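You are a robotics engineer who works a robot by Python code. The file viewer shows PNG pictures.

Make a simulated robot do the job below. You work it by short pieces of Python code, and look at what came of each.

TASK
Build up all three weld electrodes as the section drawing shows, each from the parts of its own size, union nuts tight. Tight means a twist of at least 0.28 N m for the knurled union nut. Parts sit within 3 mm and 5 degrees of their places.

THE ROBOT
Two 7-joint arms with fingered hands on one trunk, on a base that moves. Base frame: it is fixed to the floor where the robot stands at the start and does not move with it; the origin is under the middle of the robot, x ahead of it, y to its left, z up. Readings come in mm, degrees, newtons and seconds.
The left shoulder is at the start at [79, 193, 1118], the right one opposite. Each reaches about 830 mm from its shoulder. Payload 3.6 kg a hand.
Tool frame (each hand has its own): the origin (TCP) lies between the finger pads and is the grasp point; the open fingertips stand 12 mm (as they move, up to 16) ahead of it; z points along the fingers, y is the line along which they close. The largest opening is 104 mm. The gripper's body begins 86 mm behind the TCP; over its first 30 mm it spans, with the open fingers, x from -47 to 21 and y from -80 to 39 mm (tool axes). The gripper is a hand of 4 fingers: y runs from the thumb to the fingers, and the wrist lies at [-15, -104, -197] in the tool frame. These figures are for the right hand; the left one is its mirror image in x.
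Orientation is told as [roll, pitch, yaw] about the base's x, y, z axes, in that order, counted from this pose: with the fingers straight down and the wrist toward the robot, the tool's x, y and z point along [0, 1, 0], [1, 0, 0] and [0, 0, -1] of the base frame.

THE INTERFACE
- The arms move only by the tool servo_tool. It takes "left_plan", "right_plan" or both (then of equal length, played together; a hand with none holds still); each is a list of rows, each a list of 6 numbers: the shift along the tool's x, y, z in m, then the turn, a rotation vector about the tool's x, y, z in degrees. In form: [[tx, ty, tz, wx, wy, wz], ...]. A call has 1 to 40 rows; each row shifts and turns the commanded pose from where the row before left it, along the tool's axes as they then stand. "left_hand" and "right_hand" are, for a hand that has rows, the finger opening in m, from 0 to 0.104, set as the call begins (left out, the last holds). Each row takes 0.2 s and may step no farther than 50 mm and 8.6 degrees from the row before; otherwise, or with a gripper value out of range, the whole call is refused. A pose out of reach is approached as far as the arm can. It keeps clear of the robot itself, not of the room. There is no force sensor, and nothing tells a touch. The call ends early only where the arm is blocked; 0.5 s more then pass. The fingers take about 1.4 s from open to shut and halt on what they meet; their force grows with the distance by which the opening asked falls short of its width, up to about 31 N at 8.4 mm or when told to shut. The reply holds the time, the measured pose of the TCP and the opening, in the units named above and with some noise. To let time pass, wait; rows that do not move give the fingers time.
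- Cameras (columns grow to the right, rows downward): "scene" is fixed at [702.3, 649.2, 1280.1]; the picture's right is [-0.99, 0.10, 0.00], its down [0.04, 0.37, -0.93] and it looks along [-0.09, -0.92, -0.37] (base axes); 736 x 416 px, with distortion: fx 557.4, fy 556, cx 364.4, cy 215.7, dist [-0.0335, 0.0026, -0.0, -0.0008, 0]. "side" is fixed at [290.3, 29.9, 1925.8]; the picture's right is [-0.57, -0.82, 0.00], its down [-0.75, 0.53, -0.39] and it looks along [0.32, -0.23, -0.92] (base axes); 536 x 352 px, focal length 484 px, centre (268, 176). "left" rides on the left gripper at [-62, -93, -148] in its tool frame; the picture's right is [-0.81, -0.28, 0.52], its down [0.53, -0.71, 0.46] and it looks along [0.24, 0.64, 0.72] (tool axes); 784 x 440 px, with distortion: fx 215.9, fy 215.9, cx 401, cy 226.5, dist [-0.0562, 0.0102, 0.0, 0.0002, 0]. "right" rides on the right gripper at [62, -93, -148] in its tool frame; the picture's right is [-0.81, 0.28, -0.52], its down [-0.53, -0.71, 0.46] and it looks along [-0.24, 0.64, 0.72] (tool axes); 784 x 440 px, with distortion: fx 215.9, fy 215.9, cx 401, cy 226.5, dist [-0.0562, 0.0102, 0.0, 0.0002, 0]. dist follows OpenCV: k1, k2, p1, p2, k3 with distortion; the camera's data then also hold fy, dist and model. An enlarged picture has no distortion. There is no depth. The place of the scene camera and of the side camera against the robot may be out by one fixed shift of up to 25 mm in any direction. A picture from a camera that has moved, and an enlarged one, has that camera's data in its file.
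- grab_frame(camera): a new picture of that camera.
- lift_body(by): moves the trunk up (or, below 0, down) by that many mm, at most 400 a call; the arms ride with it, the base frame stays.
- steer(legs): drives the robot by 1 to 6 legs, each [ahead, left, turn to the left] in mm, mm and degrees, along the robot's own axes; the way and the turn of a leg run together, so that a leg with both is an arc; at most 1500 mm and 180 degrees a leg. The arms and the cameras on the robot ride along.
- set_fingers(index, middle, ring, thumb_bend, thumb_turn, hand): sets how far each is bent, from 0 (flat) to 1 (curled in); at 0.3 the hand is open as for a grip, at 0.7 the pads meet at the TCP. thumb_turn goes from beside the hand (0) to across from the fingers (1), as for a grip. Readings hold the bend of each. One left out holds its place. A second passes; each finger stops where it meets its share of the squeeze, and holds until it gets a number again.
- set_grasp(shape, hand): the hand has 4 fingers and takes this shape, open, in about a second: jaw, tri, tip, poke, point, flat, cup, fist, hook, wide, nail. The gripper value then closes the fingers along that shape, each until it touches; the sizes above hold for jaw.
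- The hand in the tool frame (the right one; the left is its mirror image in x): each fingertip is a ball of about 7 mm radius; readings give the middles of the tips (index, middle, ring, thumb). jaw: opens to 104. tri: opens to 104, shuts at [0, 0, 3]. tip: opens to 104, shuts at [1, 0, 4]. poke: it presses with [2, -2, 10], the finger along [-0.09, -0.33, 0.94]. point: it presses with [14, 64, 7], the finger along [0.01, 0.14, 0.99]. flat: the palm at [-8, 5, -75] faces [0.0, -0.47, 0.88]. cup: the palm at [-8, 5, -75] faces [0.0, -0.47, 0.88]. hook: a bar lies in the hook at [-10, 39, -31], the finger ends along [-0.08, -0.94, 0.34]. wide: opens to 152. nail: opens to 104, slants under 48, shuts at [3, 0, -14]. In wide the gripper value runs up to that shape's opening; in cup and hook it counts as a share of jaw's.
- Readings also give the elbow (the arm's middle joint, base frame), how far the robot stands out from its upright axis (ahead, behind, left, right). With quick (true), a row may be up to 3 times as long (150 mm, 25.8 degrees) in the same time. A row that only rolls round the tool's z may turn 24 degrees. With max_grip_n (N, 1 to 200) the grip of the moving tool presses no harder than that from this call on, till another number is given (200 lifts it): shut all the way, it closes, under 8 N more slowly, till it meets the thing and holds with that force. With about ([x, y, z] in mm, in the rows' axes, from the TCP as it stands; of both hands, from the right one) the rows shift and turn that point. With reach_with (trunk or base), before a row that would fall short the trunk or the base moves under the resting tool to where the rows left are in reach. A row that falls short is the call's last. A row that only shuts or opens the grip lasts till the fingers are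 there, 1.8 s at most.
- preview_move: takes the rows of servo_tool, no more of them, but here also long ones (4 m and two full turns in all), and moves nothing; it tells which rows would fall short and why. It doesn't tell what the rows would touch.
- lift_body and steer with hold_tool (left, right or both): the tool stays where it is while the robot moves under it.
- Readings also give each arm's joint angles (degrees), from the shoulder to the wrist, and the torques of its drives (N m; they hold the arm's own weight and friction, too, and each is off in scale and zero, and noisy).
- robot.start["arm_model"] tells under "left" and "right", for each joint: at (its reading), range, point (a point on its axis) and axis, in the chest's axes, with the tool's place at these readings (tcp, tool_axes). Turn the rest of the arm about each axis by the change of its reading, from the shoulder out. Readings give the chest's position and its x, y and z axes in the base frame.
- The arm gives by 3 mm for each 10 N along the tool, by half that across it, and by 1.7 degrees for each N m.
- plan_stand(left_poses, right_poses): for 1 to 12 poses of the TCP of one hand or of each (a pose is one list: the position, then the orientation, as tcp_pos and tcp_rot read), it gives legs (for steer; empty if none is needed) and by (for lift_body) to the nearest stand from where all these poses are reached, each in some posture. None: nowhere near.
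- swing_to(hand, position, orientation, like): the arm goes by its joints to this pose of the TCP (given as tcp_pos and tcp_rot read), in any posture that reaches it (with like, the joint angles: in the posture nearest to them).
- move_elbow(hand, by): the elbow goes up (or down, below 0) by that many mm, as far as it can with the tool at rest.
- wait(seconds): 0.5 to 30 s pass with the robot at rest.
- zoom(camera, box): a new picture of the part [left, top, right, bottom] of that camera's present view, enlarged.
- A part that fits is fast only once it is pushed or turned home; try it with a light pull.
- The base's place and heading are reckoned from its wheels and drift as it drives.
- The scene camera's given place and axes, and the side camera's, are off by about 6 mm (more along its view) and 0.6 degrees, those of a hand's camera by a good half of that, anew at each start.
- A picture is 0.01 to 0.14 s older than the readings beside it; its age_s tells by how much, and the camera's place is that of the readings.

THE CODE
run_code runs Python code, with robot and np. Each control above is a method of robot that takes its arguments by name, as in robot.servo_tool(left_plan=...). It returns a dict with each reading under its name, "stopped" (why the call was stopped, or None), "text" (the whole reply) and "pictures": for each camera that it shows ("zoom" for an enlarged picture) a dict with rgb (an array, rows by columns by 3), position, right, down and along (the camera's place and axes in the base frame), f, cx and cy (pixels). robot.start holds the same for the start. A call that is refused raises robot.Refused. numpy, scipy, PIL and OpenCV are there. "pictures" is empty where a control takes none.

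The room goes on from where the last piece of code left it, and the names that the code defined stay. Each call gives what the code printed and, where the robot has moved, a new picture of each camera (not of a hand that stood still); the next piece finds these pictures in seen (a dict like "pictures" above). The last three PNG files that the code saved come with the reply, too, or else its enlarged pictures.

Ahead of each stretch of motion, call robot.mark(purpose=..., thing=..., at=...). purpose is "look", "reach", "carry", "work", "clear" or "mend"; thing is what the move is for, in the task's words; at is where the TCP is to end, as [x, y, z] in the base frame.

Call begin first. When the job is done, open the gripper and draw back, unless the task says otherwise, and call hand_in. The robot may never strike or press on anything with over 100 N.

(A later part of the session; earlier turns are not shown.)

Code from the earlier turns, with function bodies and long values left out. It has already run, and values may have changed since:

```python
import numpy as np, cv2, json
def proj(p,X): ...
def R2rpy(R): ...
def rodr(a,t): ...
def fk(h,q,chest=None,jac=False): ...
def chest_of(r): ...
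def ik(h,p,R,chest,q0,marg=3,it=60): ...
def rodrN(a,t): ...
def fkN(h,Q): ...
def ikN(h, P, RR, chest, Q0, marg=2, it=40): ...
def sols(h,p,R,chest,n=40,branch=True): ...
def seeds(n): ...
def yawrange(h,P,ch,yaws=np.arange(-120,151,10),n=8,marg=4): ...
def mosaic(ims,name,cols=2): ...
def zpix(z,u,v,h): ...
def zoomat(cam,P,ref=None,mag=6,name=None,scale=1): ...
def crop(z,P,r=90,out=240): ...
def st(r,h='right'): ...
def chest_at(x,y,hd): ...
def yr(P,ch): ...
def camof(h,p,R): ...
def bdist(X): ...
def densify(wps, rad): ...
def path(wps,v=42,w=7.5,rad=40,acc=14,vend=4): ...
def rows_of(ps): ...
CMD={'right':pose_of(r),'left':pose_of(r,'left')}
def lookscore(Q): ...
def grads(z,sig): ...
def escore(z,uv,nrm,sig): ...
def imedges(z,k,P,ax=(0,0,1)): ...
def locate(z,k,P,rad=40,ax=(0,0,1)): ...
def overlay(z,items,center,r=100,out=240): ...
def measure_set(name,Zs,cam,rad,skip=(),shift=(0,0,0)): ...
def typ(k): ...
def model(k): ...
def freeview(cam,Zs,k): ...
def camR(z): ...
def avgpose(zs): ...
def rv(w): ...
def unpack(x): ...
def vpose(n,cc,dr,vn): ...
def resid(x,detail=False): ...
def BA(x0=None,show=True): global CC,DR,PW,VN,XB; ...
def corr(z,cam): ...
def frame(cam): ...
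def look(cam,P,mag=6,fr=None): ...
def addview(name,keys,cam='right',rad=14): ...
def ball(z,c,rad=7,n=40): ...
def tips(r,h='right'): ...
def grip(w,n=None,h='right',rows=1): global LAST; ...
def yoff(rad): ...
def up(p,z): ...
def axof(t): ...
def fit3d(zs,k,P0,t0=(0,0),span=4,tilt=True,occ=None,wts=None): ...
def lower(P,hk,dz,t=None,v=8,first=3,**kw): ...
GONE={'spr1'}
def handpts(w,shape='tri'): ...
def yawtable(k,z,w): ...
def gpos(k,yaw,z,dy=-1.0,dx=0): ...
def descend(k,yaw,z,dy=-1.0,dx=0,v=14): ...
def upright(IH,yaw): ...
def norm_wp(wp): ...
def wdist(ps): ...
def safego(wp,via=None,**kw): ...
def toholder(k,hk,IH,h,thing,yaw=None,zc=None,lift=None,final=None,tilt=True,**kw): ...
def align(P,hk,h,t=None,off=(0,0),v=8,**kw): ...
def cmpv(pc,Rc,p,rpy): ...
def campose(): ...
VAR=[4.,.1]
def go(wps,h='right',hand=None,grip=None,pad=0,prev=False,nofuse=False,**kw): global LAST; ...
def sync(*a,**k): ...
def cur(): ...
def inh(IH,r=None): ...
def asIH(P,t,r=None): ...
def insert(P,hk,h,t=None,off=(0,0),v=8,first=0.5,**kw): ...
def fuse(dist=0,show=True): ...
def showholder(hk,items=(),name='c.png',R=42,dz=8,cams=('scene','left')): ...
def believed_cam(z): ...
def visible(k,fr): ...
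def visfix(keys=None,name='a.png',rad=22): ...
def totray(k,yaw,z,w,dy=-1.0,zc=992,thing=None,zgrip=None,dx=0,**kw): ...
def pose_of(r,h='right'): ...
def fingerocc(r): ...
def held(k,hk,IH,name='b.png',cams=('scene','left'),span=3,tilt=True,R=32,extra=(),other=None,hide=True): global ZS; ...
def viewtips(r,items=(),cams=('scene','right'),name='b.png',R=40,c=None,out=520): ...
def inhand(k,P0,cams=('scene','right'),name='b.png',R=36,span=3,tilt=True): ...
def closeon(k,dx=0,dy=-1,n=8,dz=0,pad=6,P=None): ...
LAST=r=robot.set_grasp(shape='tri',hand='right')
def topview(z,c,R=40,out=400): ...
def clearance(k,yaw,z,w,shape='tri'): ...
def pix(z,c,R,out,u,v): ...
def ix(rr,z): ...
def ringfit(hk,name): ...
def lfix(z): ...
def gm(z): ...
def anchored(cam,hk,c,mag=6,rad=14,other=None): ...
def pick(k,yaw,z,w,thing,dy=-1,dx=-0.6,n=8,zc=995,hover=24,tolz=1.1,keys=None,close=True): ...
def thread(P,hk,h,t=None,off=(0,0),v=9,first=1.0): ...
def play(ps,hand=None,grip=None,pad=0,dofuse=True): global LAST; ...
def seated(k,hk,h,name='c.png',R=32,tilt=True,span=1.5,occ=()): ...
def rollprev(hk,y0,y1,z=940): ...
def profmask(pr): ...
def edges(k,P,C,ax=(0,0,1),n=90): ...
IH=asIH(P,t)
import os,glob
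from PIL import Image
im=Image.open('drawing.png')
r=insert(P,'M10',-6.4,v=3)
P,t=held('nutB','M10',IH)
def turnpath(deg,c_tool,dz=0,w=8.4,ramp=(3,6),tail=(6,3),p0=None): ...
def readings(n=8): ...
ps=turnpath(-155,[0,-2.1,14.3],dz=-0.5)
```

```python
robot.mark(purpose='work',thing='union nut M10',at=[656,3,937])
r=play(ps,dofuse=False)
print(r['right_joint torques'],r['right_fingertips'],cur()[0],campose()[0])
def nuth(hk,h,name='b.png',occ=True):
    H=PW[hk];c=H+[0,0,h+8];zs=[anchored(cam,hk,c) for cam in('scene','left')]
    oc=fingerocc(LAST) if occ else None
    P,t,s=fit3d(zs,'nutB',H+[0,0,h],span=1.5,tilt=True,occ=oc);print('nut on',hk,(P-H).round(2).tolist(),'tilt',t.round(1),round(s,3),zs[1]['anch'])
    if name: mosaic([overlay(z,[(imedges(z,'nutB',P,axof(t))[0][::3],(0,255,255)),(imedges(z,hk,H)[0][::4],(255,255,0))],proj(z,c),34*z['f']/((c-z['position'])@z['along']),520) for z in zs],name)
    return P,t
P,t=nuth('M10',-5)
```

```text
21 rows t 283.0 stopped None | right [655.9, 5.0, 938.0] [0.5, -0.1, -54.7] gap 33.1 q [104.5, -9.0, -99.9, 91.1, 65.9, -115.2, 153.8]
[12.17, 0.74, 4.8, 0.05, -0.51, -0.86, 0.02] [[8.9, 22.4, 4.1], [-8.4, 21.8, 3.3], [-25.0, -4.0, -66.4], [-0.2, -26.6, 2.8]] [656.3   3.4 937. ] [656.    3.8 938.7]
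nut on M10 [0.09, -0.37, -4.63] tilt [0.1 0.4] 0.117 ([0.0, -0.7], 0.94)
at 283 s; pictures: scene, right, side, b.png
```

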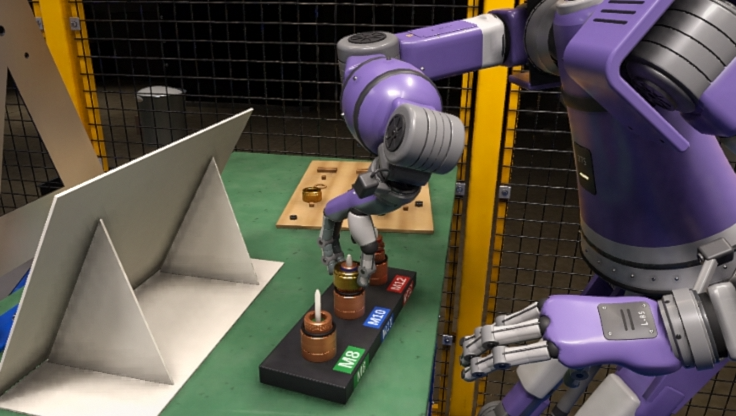

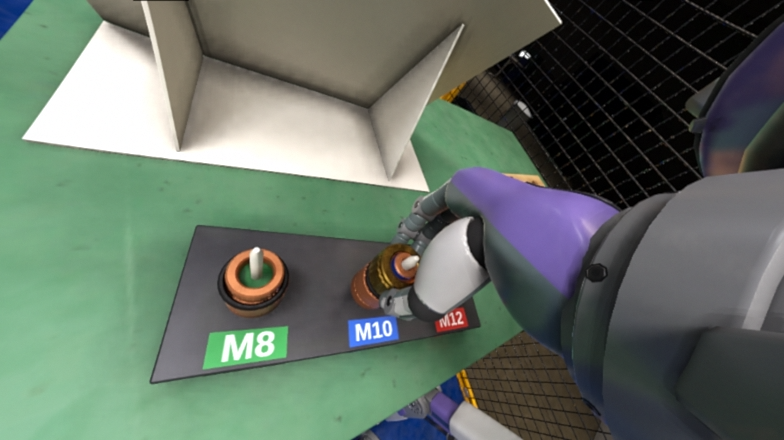

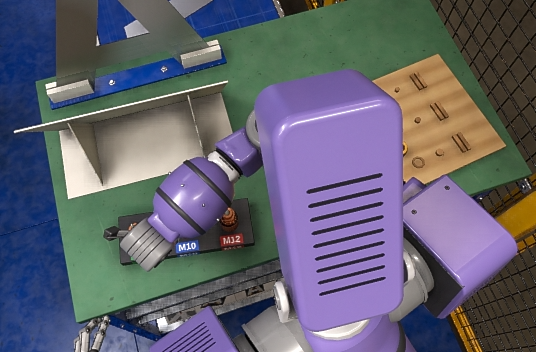

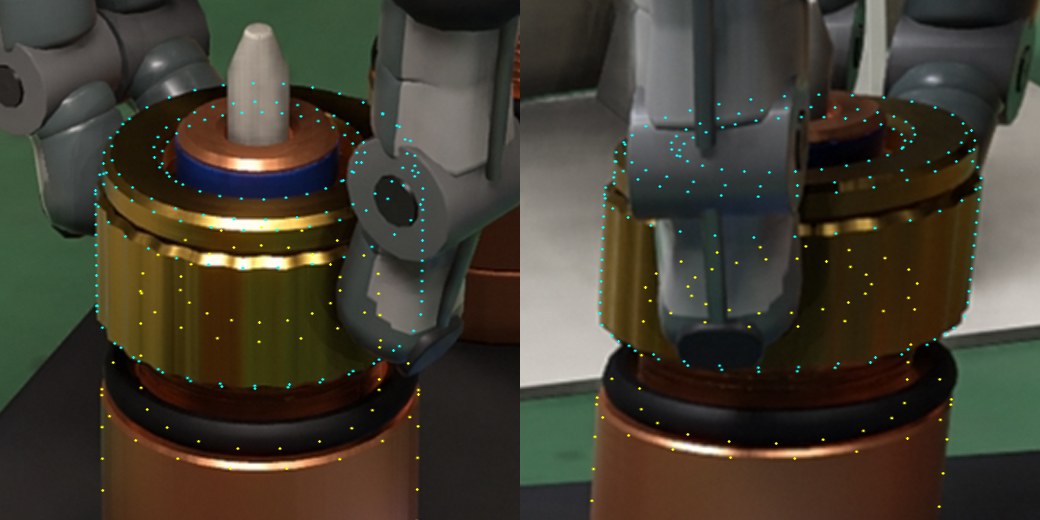

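```python
CT=[0,-2.1,14.3]
def yawnow(): return R2rpy(cur()[1])[2]
def back(y,w=48,dz=0):
    ps=turnpath(y-yawnow(),CT,dz=dz,ramp=(4,),tail=(6,3));return play([ps[0]]+ps,hand=w,dofuse=False)
def stroke(y,n=14,dz=-0.8,**kw):
    ps=turnpath(y-yawnow(),CT,dz=dz,**kw);r=play([ps[0]]+ps,hand=0,grip=n,dofuse=False)
    print('   torques',r['right_joint torques'],'tips',r['right_fingertips']);return r
robot.mark(purpose='work',thing='union nut M10',at=[656,7,937])
r=back(108)
print(cur()[0],campose()[0],r['right_fingertips'],r['right_joint torques'])
P,t=nuth('M10',-4.6)
```

```text
22 rows t 288.6 stopped None | right [654.6, 6.8, 936.1] [0.7, -0.5, 108.1] gap 48.5 q [110.8, 18.3, -104.9, 94.8, 113.9, -45.0, -44.7]
[654.8   7.2 937. ] [653.8   7.6 937. ] [[8.1, 30.5, 4.3], [-9.4, 31.3, 4.3], [-24.8, -7.1, -56.2], [-0.5, -32.9, 3.9]] [14.49, 0.65, 7.11, 0.66, 0.29, 0.56, -0.01]
nut on M10 [0.06, -0.27, -4.56] tilt [0.1 0.4] 0.086 ([0.1, -0.0], 0.95)
at 289 s; pictures: scene, right, side, b.png
```

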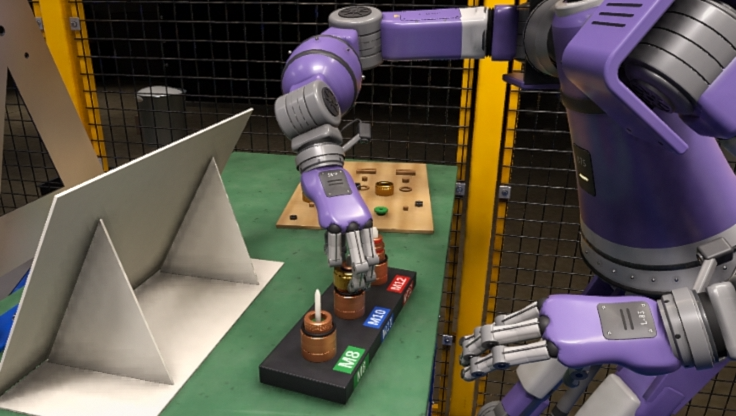

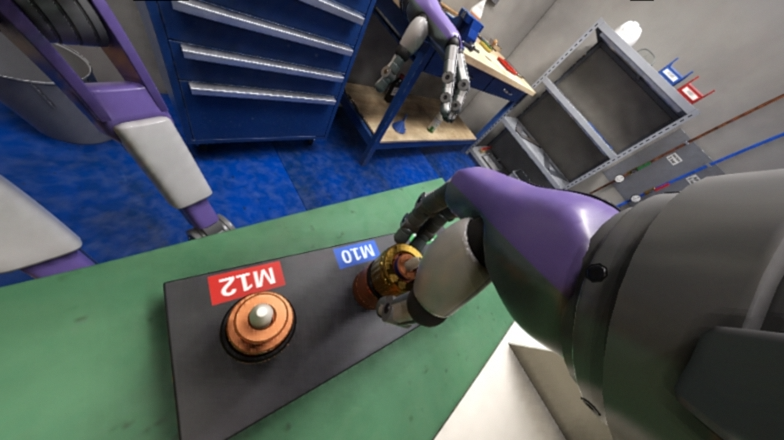

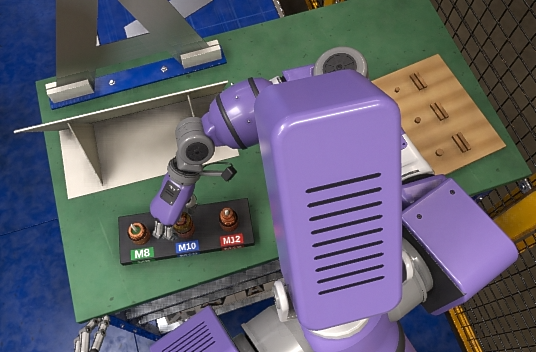

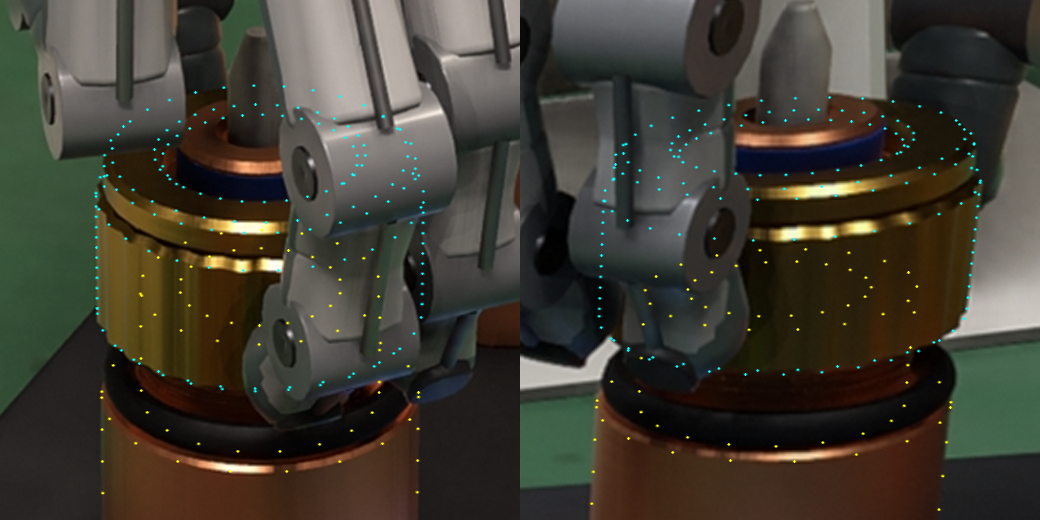

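```python
r=stroke(-62,dz=-0.7)
P,t=nuth('M10',-5.3)
```

```text
24 rows t 294.3 stopped None | right [656.6, 5.4, 937.0] [0.7, -0.7, -62.5] gap 34.7 q [105.5, -11.0, -100.9, 86.6, 70.5, -115.5, 159.7]
   torques [14.31, 1.16, 5.69, 0.38, -0.24, -1.55, 0.05] tips [[8.0, 22.6, 3.5], [-8.8, 23.0, 4.1], [-25.0, -4.2, -65.5], [-1.1, -28.5, 3.7]]
nut on M10 [0.02, -0.42, -5.34] tilt [0.3 0.4] 0.101 ([1.4, -0.9], 0.95)
at 294 s; pictures: scene, right, side, b.png
```

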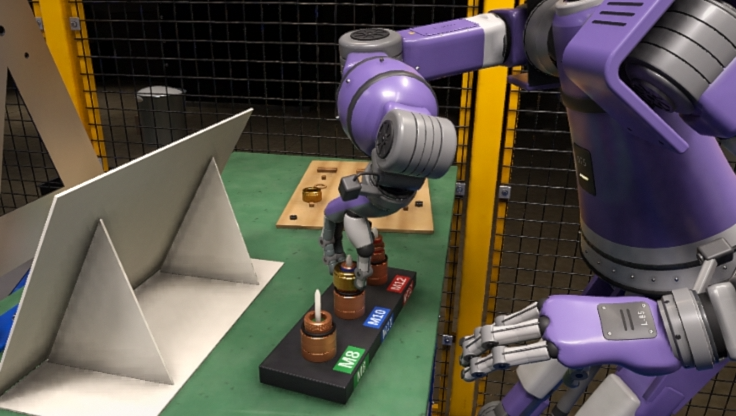

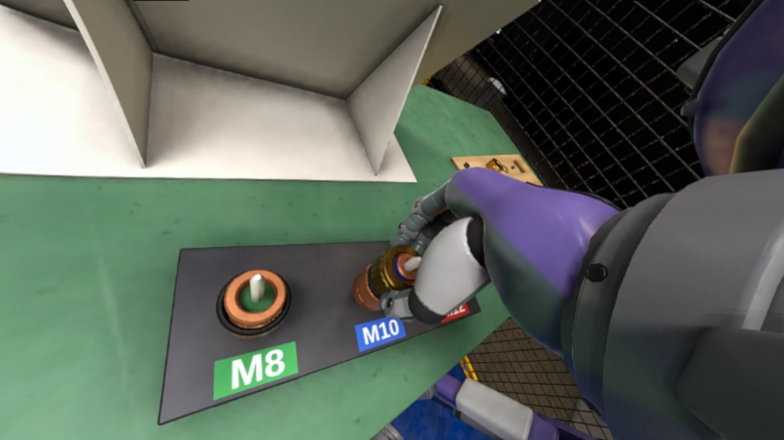

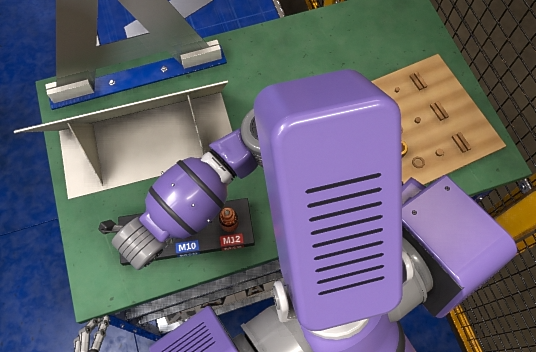

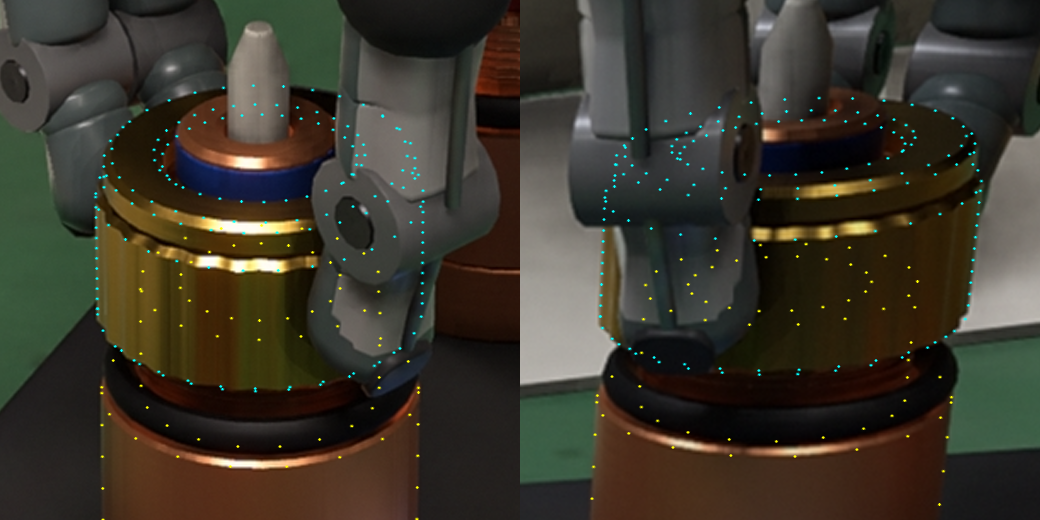

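```python
print([(j['range']) for j in robot.start['arm_model']['right']['joints']] if 'joints' in robot.start['arm_model']['right'] else robot.start['arm_model']['right'])
ps=turnpath(110-yawnow(),CT);ps2=turnpath(-184,CT,p0=ps[-1])
print(robot.preview_move(right_plan=rows_of(ps[::3]+[ps[-1]]+ps2[1::3]+[ps2[-1]]))['text'])
```

```text
{'at': [19.08, 67.96, 64.56, 122.06, 84.49, -108.22, 12.46], 'range': [[-66.0, 170.0], [-23.0, 147.0], [-147.0, 147.0], [2.0, 144.0], [-164.0, 164.0], [-115.0, 115.0], [-172.0, 172.0]], 'point': [[20.0, -124.6, 0.0], [20.0, -192.6, 0.0], [31.5, -279.4, -33.2], [62.1, -491.7, -83.5], [71.6, -501.0, 12.2], [80.8, -460.9, 203.7], [132.0, -460.8, 183.6]], 'axis': [[0.0, -1.0, 0.0], [-0.9451, 0.0, -0.3268], [0.1227, -0.9269, -0.3547], [-0.9836, -0.1612, 0.0812], [0.0471, 0.2048, 0.9777], [0.0791, -0.9764, 0.2007], [0.9311, 0.0004, -0.3647]], 'slides': [False, False, False, False, False, False, False], 'tcp': [273.1, -445.8, 90.5], 'tool_axes': [[-0.0004, 1.0, 0.0002], [0.8516, 0.0002, 0.5241], [0.5241, 0.0004, -0.8516]]}
every row is in reach
right fingertips at the last pose, as now bent (base frame): [[671.0, -15.0, 934.0], [654.0, -21.0, 933.0], [631.0, 1.0, 1002.0], [648.0, 30.0, 934.0]]
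at 294 s; pictures: scene, side
```

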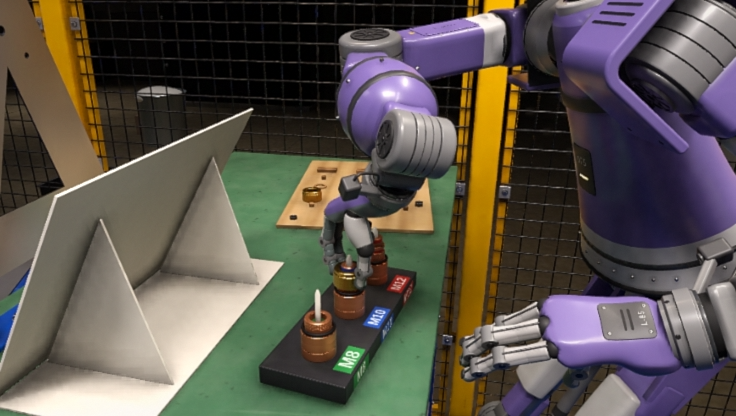

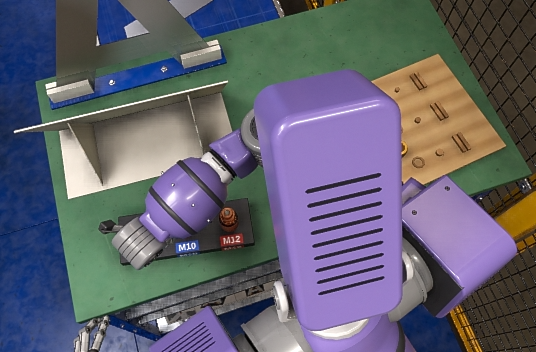

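```python
hN=-5.34
for i in range(2):
    r=back(114,dz=0.5);r=stroke(-60,dz=-0.7)
    P,t=nuth('M10',hN-0.7);h2=P[2]-929;print('drop',round(hN-h2,2));d=hN-h2;hN=h2
    if d<0.45 or r['stopped']: break
```

```text
24 rows t 300.4 stopped None | right [655.9, 8.0, 938.6] [0.7, -0.2, 113.9] gap 47.8 q [109.4, 17.0, -102.9, 91.6, 116.5, -49.9, -52.3]
24 rows t 306.5 stopped None | right [657.3, 5.8, 937.3] [1.0, -0.6, -60.1] gap 33.5 q [104.5, -10.3, -100.5, 87.9, 68.3, -115.6, 158.0]
   torques [14.42, 1.48, 6.29, -0.41, -0.91, -1.35, 0.08] tips [[9.2, 21.0, 4.3], [-9.2, 22.1, 4.1], [-25.9, -3.6, -66.1], [-1.6, -27.6, 2.9]]
nut on M10 [0.2, -0.22, -6.0] tilt [-0.1  0.3] 0.106 ([0.1, -0.7], 0.94)
drop 0.66
24 rows t 312.5 stopped None | right [655.8, 8.6, 936.3] [0.8, -0.2, 113.7] gap 47.7 q [108.6, 17.0, -102.1, 91.3, 115.9, -50.6, -52.1]
24 rows t 318.5 stopped None | right [656.7, 4.2, 936.0] [0.8, -0.6, -60.1] gap 32.3 q [104.4, -10.3, -100.5, 87.9, 68.2, -115.6, 158.0]
   torques [16.33, 0.87, 7.27, -1.01, -1.7, -1.17, 0.28] tips [[8.5, 21.6, 3.8], [-9.8, 21.9, 3.4], [-26.1, -4.2, -64.7], [-2.0, -27.7, 3.4]]
nut on M10 [0.12, -0.31, -6.8] tilt [0.  0.3] 0.104 ([-1.0, 1.4], 0.93)
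drop 0.8
at 319 s; pictures: scene, side, b.png
```

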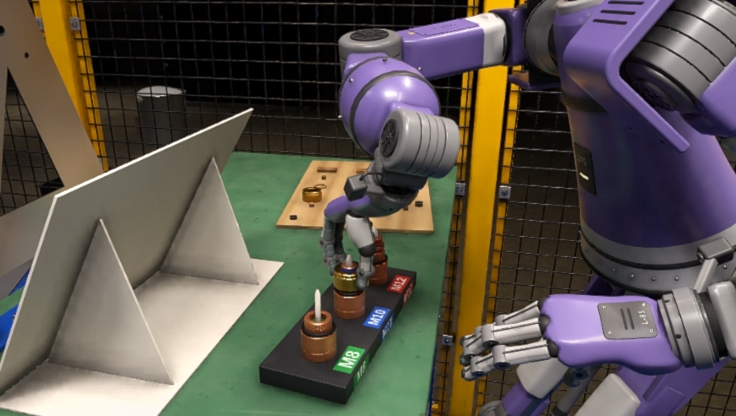

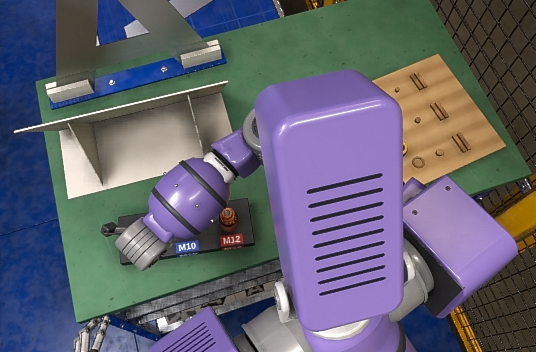

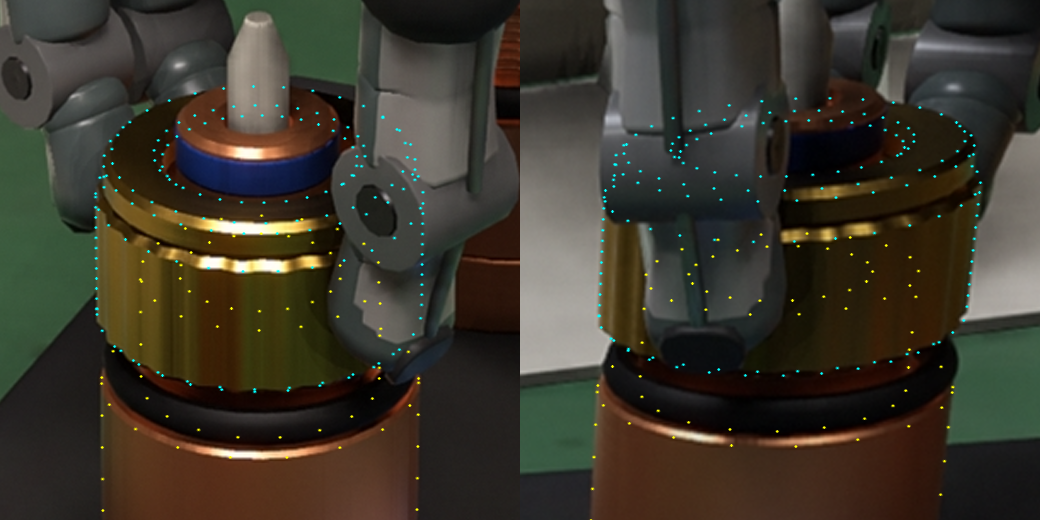

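```python
AM=robot.start['arm_model']['right']
def jac(r):
    q=np.array(r['right_joint angles'])-np.array(AM['at']);Rc=np.array(r['chest axes']).T;pc=np.array(r['chest position'])
    Rr=np.eye(3);tt=np.zeros(3);A=[];Pn=[]
    for a,p,d in zip(AM['axis'],AM['point'],q):
        a=Rr@np.array(a);p=Rr@np.array(p)+tt;A.append(a);Pn.append(p);Q=rv(a/np.linalg.norm(a)*d);Rr=Q@Rr;tt=Q@(tt-p)+p
    tcp=Rr@np.array(AM['tcp'])+tt
    return np.array(A)@Rc.T,np.array(Pn)@Rc.T+pc,Rc@tcp+pc
def wrench(r,t0,hk,t1=None):
    A,Pn,tcp=jac(r);c=tcp+[0,0,-4];c[:2]+=(PW[hk][:2]-cur()[0][:2]);J=np.c_[np.cross(A,(c-Pn)/1000),A]
    dt=(np.array(r['right_joint torques']) if t1 is None else t1)-np.array(t0);s=np.array([.3,.3,.2,.2,.08,.08,.04])
    Jw=J/s[:,None];W=np.linalg.lstsq(Jw,dt/s,rcond=None)[0];sd=np.sqrt(np.diag(np.linalg.inv(Jw.T@Jw)))
    print('   F',W[:3].round(1).tolist(),'M',['%.2f'%x for x in W[3:]],'sd Mz %.2f'%sd[5],'res',['%.2f'%x for x in dt-J@W]);return W
print(jac(LAST)[2],LAST['right_tcp_pos'])
rg=LAST;r=grip(48);print(r['right_joint torques']);W=wrench(rg,r['right_joint torques'],'M10');T0=r['right_joint torques']
```

```text
[657.    4.2 937.4] [656.7, 4.2, 936.0]
t 319.8 stopped None | right [659.2, 4.9, 937.8] [0.8, -0.5, -60.1] gap 48.2 q [104.7, -10.2, -100.4, 87.6, 68.4, -115.5, 157.6]
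   tips [[7.9, 30.9, 4.4], [-9.0, 31.2, 4.5], [-24.8, -7.0, -56.9], [-0.6, -33.1, 3.2]] [0.51, 0.51, 0.96, 0.51, 1.0] None
[13.3, -0.59, 6.34, 0.71, -0.25, -0.49, -0.04]
   F [6.6, 1.6, 4.2] M ['-0.46', '0.12', '-0.26'] sd Mz 0.13 res ['-0.27', '0.05', '0.11', '0.00', '-0.02', '-0.02', '-0.00']
at 320 s; pictures: scene, right, side
```

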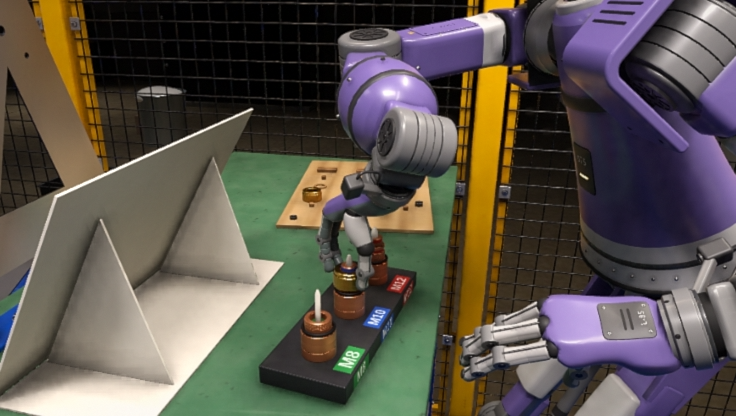

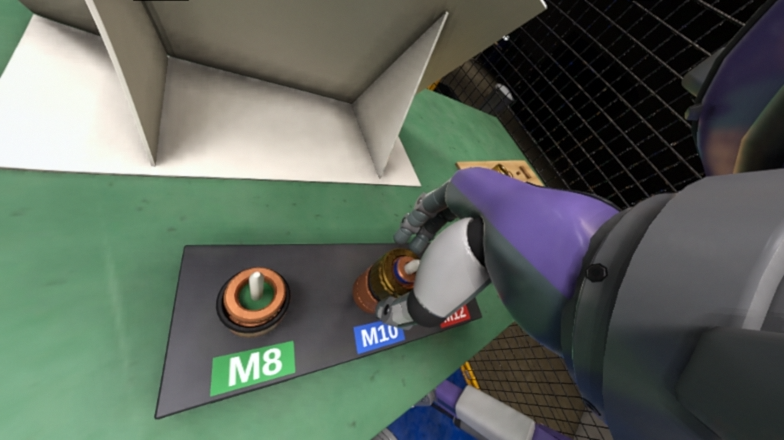

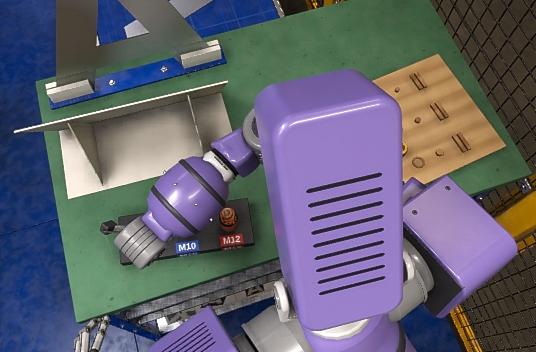

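```python
for tq in ([12.17,0.74,4.8,0.05,-0.51,-0.86,0.02],[14.31,1.16,5.69,0.38,-0.24,-1.55,0.05],[14.42,1.48,6.29,-0.41,-0.91,-1.35,0.08]): wrench(rg,T0,'M10',np.array(tq))
print('cmd',cur()[0],'read',pose_of(LAST)[0],'cam',campose()[0])
save=CMD['right'];VAR[0]=2
GONE.discard('M8')
visfix(['M8'],rad=30);print(cur()[0]);CMD['right']=save
```

```text
F [1.6, -1.5, -4.3] M ['-0.35', '-0.26', '-0.04'] sd Mz 0.13 res ['-0.37', '0.07', '0.15', '0.00', '-0.03', '-0.03', '-0.00']
   F [-0.1, -4.9, 2.2] M ['0.17', '-0.10', '-0.01'] sd Mz 0.13 res ['0.18', '-0.03', '-0.08', '-0.00', '0.02', '0.01', '0.00']
   F [3.7, -2.3, 1.9] M ['-0.10', '0.12', '-0.09'] sd Mz 0.13 res ['-0.52', '0.09', '0.22', '0.00', '-0.05', '-0.04', '-0.00']
cmd [656.1   3.3 935.9] read [659.2   4.9 937.8] cam [658.2   2.3 938. ]
   visfix [ 3.3 -1.   0.8] [('M8', 0.1)]
[659.4   2.3 936.7]
at 320 s; pictures: a.png
```

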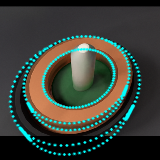

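```python
CMD['right']=(np.array([658.6,3.3,937.3]),cur()[1]);VAR[:]=[.3,.01]
CT=[0,-1.8,14.3]
def back(hk,y,z,w=48,wait=True):
    p,R=cur();ps=turnpath(y-yawnow(),CT,ramp=(4,),tail=(6,3));c=p+R@np.array(CT);d=np.r_[PW[hk][:2]-c[:2],z-p[2]];n=len(ps)-1
    ps=[(a+d*min(1,i/6),b) for i,(a,b) in enumerate(ps)]
    r=play(([ps[0]] if wait else [])+ps,hand=w,dofuse=False);fuse(150);c=cur()[0]+cur()[1]@np.array(CT);print('   centre off',(c-PW[hk])[:2].round(1),'z',cur()[0][2].round(1));return r
r=back('M10',114,935.8,wait=False)
r=stroke(-56,n=16,dz=-0.7);W=wrench(r,T0,'M10')
P,t=nuth('M10',hN-0.7);h2=P[2]-929;print('drop',round(hN-h2,2));hN=h2
```

```text
23 rows t 324.8 stopped None | right [655.4, 7.6, 936.6] [1.0, -0.3, 113.8] gap 47.8 q [108.3, 17.0, -102.4, 91.3, 116.1, -50.4, -52.4]
   read-cmd [0.6 0.6 0.8] cam-cmd [-1.4 -1.1  1.1] rot [-0.05, 0.23, -0.24]
   centre off [-0.3 -0.2] z 936.5
24 rows t 331.0 stopped None | right [657.2, 5.9, 936.0] [1.1, -0.6, -56.2] gap 33.6 q [104.3, -9.6, -100.5, 90.2, 66.0, -115.2, 155.4]
   torques [12.24, -0.42, 5.88, 0.71, 0.37, -1.5, -0.13] tips [[8.8, 22.8, 4.4], [-9.2, 22.6, 2.9], [-24.9, -4.4, -66.4], [0.4, -27.2, 3.2]]
   F [-2.0, -0.3, 0.6] M ['-0.86', '0.05', '-0.40'] sd Mz 0.13 res ['-0.61', '0.11', '0.25', '0.00', '-0.05', '-0.04', '-0.01']
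nut on M10 [0.0, -0.27, -7.44] tilt [0.3 0.3] 0.104 ([2.1, -0.2], 0.95)
drop 0.64
at 331 s; pictures: scene, right, side, b.png
```

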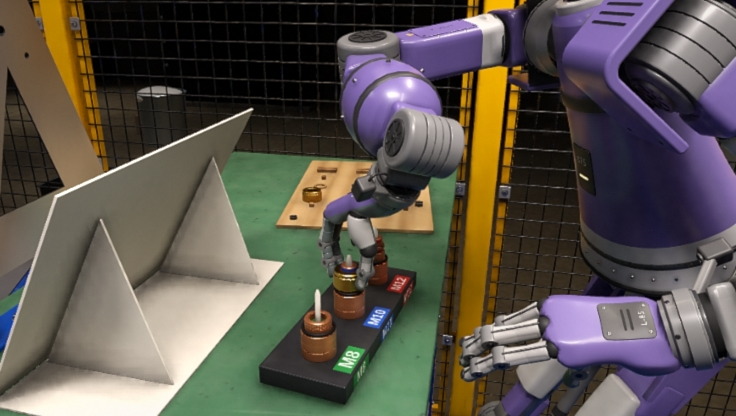

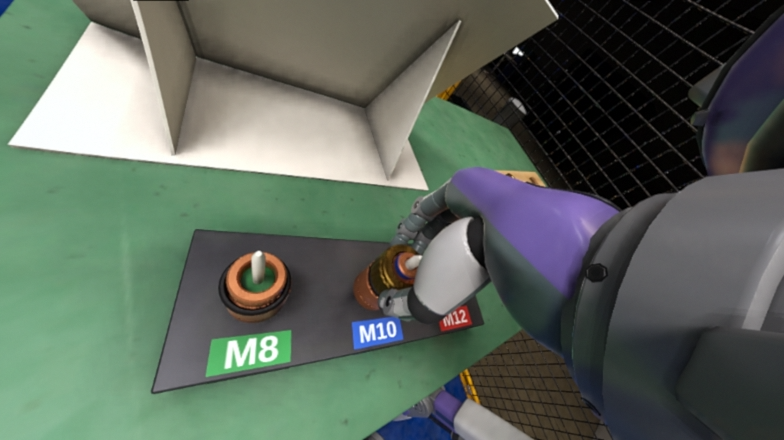

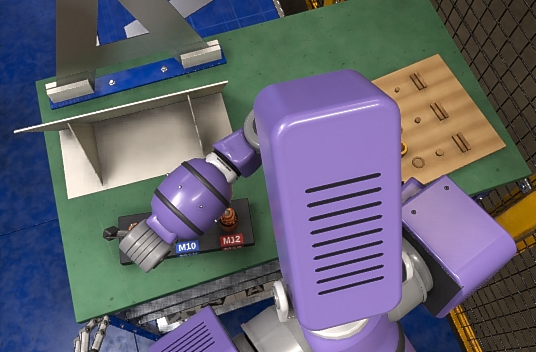

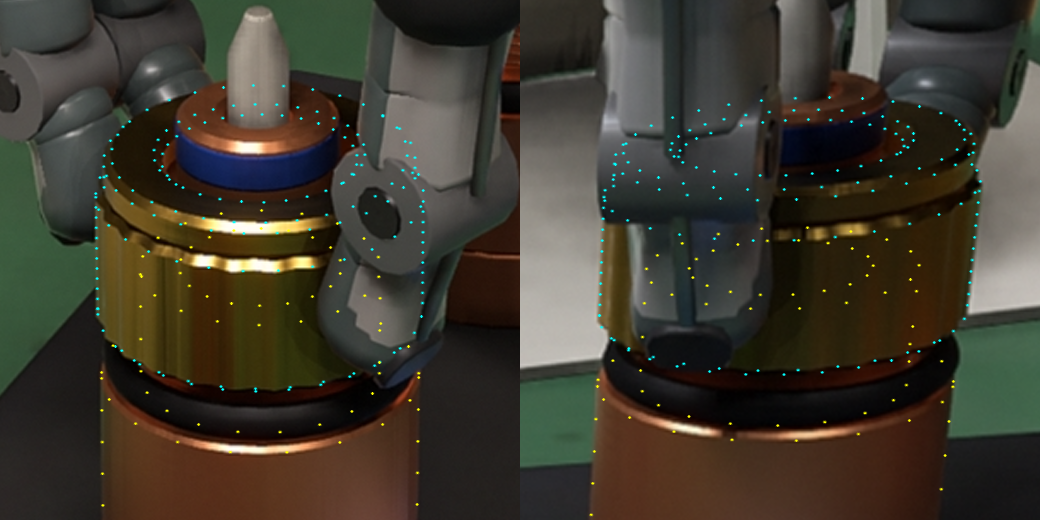

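```python
r=back('M10',114,935.3)
r=stroke(-36,n=20,dz=-0.6);rg=r
P,t=nuth('M10',hN-0.7);h2=P[2]-929;print('drop',round(hN-h2,2));hN=h2
```

```text
23 rows t 336.8 stopped None | right [654.3, 9.0, 936.0] [0.8, -0.4, 113.9] gap 46.9 q [108.6, 16.6, -103.5, 90.9, 117.1, -49.4, -53.2]
   read-cmd [-0.5  2.   0.7] cam-cmd [0.3 1.7 0.2] rot [0.15, -0.02, -0.09]
   centre off [-0.1  1.2] z 935.6
21 rows t 341.9 stopped None | right [658.0, 5.2, 935.0] [0.7, -0.7, -36.3] gap 31.5 q [98.7, -4.2, -96.4, 99.8, 50.2, -115.7, 136.6]
   torques [12.6, -2.78, 7.49, 1.77, -0.42, 0.19, 0.05] tips [[9.4, 21.5, 4.9], [-9.2, 21.8, 4.3], [-25.7, -4.4, -66.1], [-0.6, -27.2, 3.1]]
nut on M10 [0.04, -0.25, -8.02] tilt [0.  0.4] 0.134 ([-0.3, 0.4], 0.93)
drop 0.58
at 342 s; pictures: scene, right, side, b.png
```

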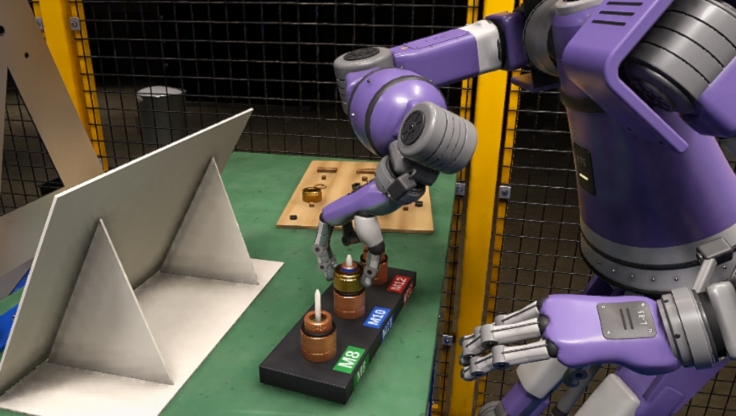

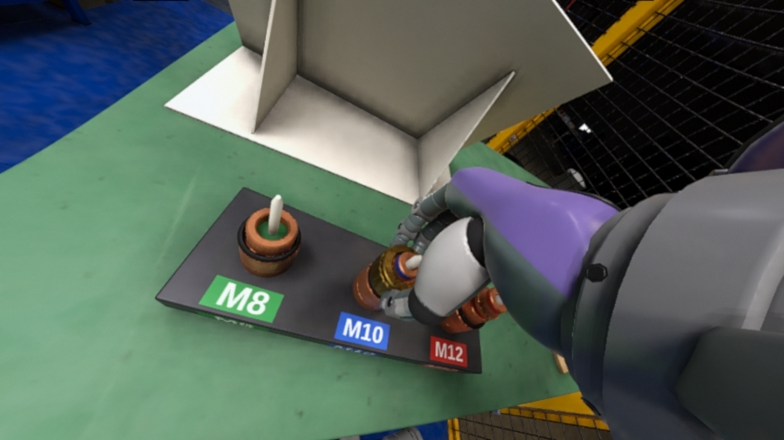

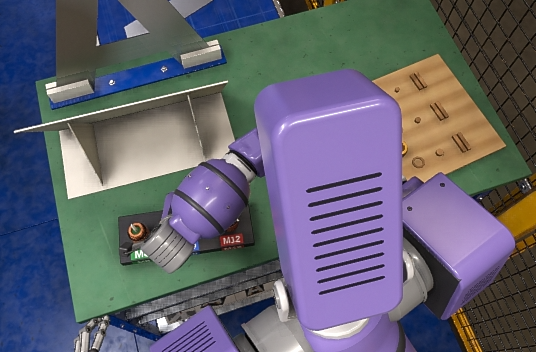

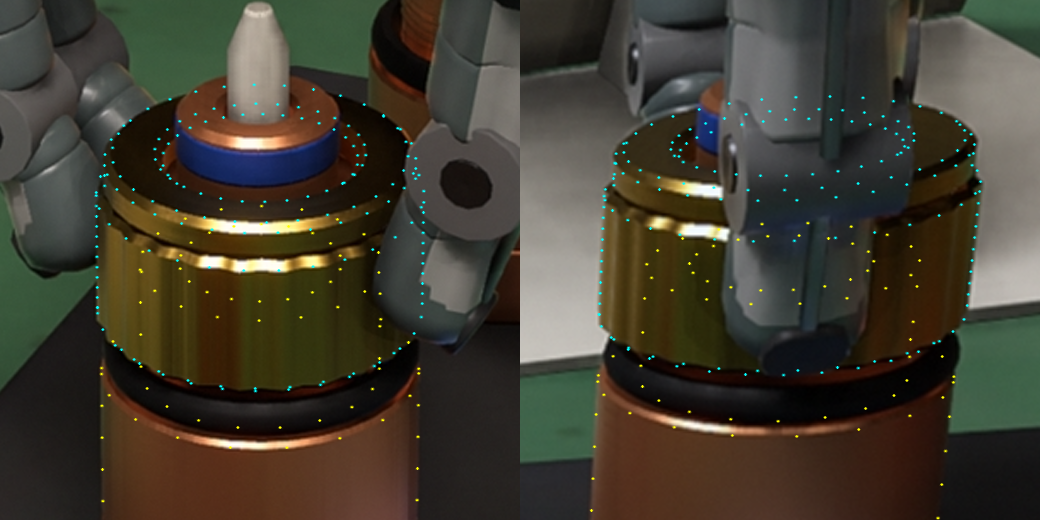

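```python
r=back('M10',114,935.0)
r=stroke(14,n=22,dz=-0.4);rg=r
P,t=nuth('M10',hN-0.3);h2=P[2]-929;print('drop',round(hN-h2,2));hN=h2
def knurl(hk,h,name=None):
    H=PW[hk];z=look('scene',H+[0,0,h+10],6);a0=np.degrees(np.arctan2(*(z['position']-H)[1::-1]))
    A=np.radians(a0+np.arange(-70,70,.5));Z=np.arange(21,-1,-.2)
    X=np.stack([H[0]+21.25*np.cos(A)[None]+0*Z[:,None],H[1]+21.25*np.sin(A)[None]+0*Z[:,None],H[2]+h+Z[:,None]+0*A[None]],-1)
    uv=proj(z,X.reshape(-1,3)).reshape(len(Z),len(A),2).astype(np.float32)
    return cv2.remap(z['rgb'],uv[...,0],uv[...,1],cv2.INTER_CUBIC)
K=[knurl('M10',hN)]
Image.fromarray(cv2.resize(K[0],None,fx=3,fy=3)).save('c.png')
```

```text
21 rows t 347.4 stopped None | right [655.3, 9.6, 935.7] [1.2, -0.4, 113.7] gap 48.7 q [110.5, 16.4, -104.9, 91.2, 118.8, -48.5, -53.4]
   read-cmd [0.5 2.6 0.7] cam-cmd [-0.6  1.   1.6] rot [-0.05, 0.19, -0.35]
   centre off [-0.   1.1] z 935.7
15 rows t 351.3 stopped None | right [658.1, 7.5, 934.3] [0.6, -0.6, 14.4] gap 30.8 q [109.4, 10.2, -106.7, 117.1, 41.5, -81.1, 102.3]
   torques [12.88, -0.44, 6.69, 1.39, -0.17, -0.06, 0.0] tips [[7.7, 21.9, 4.5], [-7.8, 21.5, 4.2], [-25.3, -4.7, -65.6], [-2.5, -27.8, 3.5]]
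nut on M10 [-0.07, 0.03, -8.2] tilt [0.2 0.4] 0.143 ([1.5, -0.4], 0.94)
drop 0.18
at 351 s; pictures: scene, right, side, b.png, c.png
```

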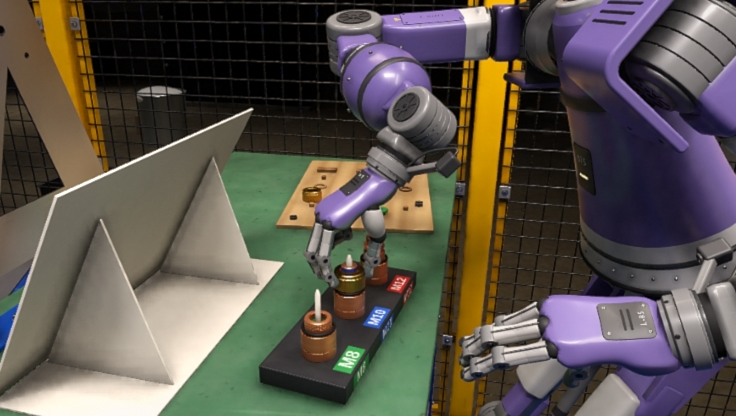

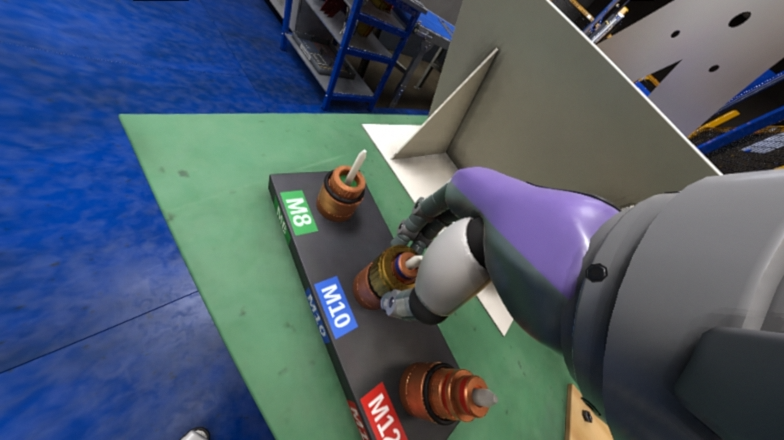

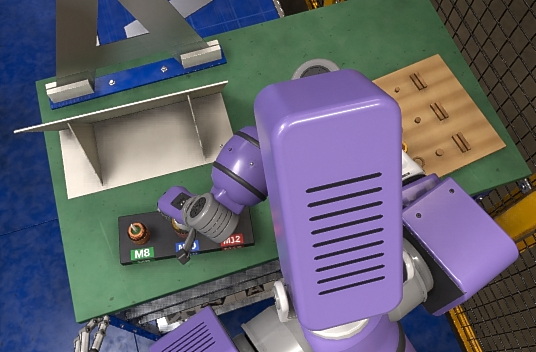

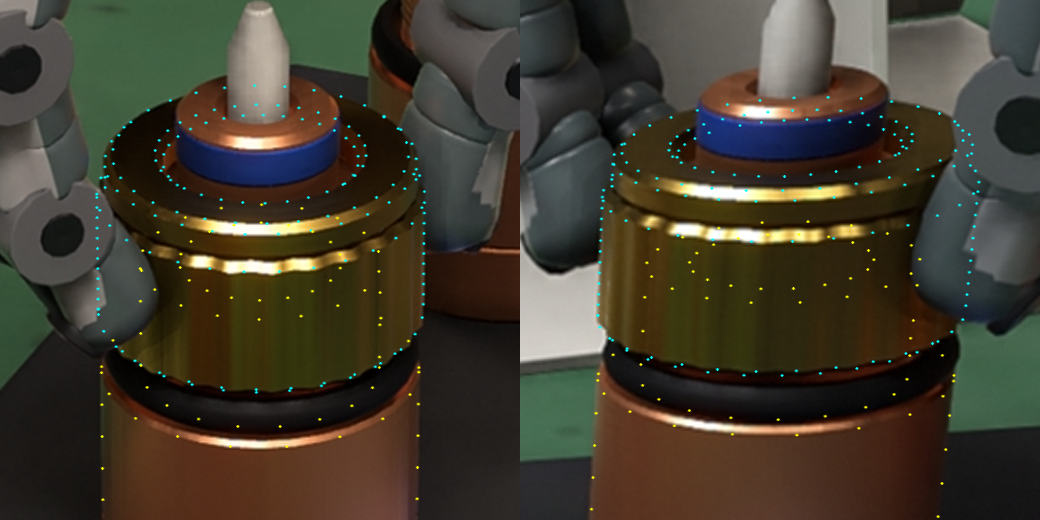

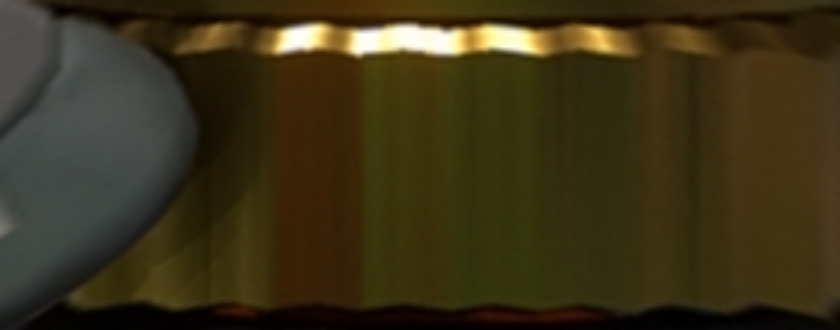

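```python
def phase(K):
    g=K.astype(float).mean(2)[3:26,70:230];w=np.maximum(g-np.percentile(g,60,axis=0),0);yy=(w*np.arange(len(g))[:,None]).sum(0)/w.sum(0)
    a=np.arange(70,230)*.5;yy=yy-np.polyval(np.polyfit(a,yy,3),a);c=(yy*np.exp(2j*np.pi*a/15)).mean();return np.angle(c)/2/np.pi*15,abs(c)
print(phase(K[0]))
r=stroke(-8,n=30,dz=0,w=5,ramp=(3,),tail=(3,));rg=r
K.append(knurl('M10',hN));print(phase(K[-1]))
Image.fromarray(cv2.resize(np.vstack(K),None,fx=3,fy=3)).save('c.png');FL=robot.grab_frame(camera='right')['pictures']['right']
```

```text
(np.float64(-0.28655969895156574), np.float64(0.6308450540235505))
7 rows t 353.1 stopped None | right [657.4, 5.5, 934.2] [0.5, -0.7, -7.2] gap 27.8 q [106.2, 3.5, -103.7, 111.9, 45.6, -97.1, 118.7]
   torques [12.8, 0.4, 6.22, 0.45, -0.4, -0.74, 0.07] tips [[9.7, 22.0, 3.8], [-9.7, 20.8, 3.4], [-25.3, -4.7, -65.6], [-3.2, -26.8, 3.0]]
(np.float64(-3.209973009952593), np.float64(0.6699575581288228))
at 353 s; pictures: scene, right, side, c.png
```

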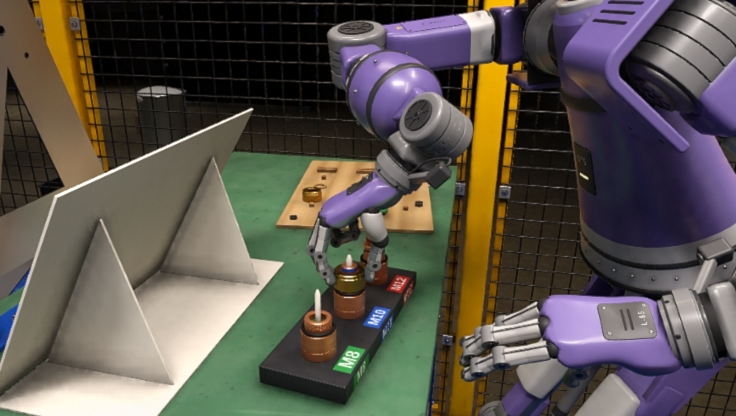

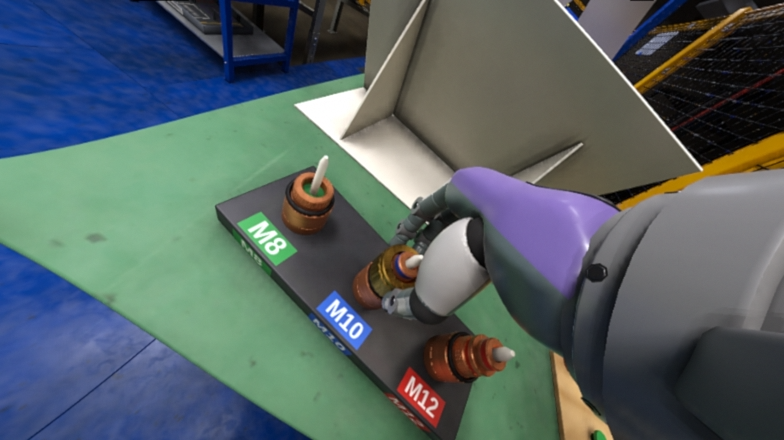

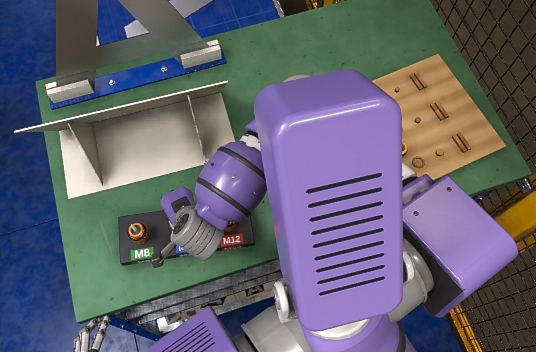

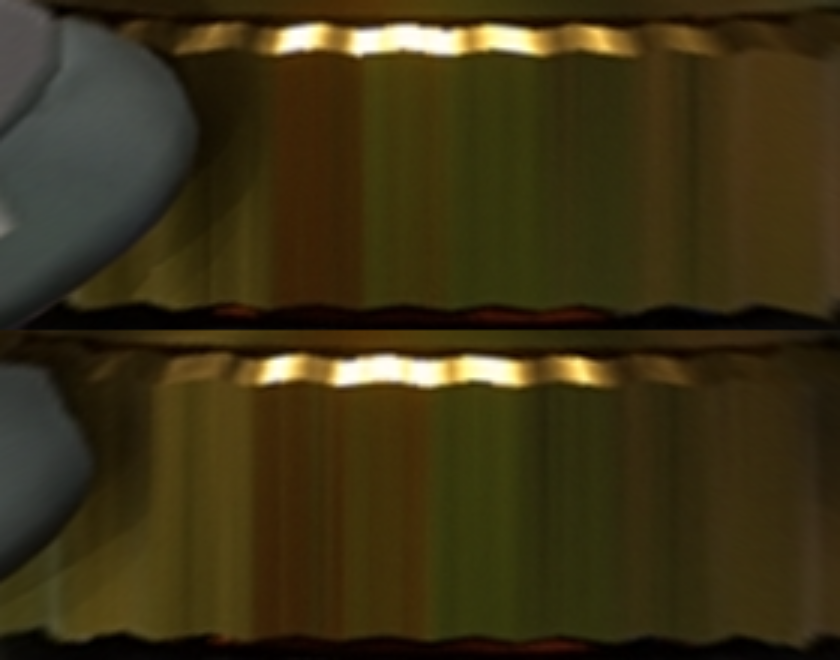

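```python
ps=turnpath(-8,CT,w=4,ramp=(),tail=());r=play(ps,dofuse=False);rg=r;print(r['right_joint torques'],r['right_fingertips'],yawnow())
K.append(knurl('M10',hN));print(phase(K[-1]))
Image.fromarray(cv2.resize(np.vstack(K),None,fx=3,fy=3)).save('c.png');FL=robot.grab_frame(camera='right')['pictures']['right']
```

```text
2 rows t 353.9 stopped None | right [657.8, 6.2, 934.3] [0.8, -0.6, -15.0] gap 27.5 q [104.6, 1.5, -102.1, 109.4, 47.3, -102.3, 124.1]
[13.25, 0.37, 7.02, 0.47, -0.35, -1.13, 0.23] [[10.8, 20.7, 4.2], [-9.7, 20.8, 3.4], [-25.3, -4.7, -65.6], [-3.2, -26.8, 3.0]] -16.000000000000004
(np.float64(5.882879605232687), np.float64(0.6356367442524566))
at 354 s; pictures: scene, right, side, c.png
```

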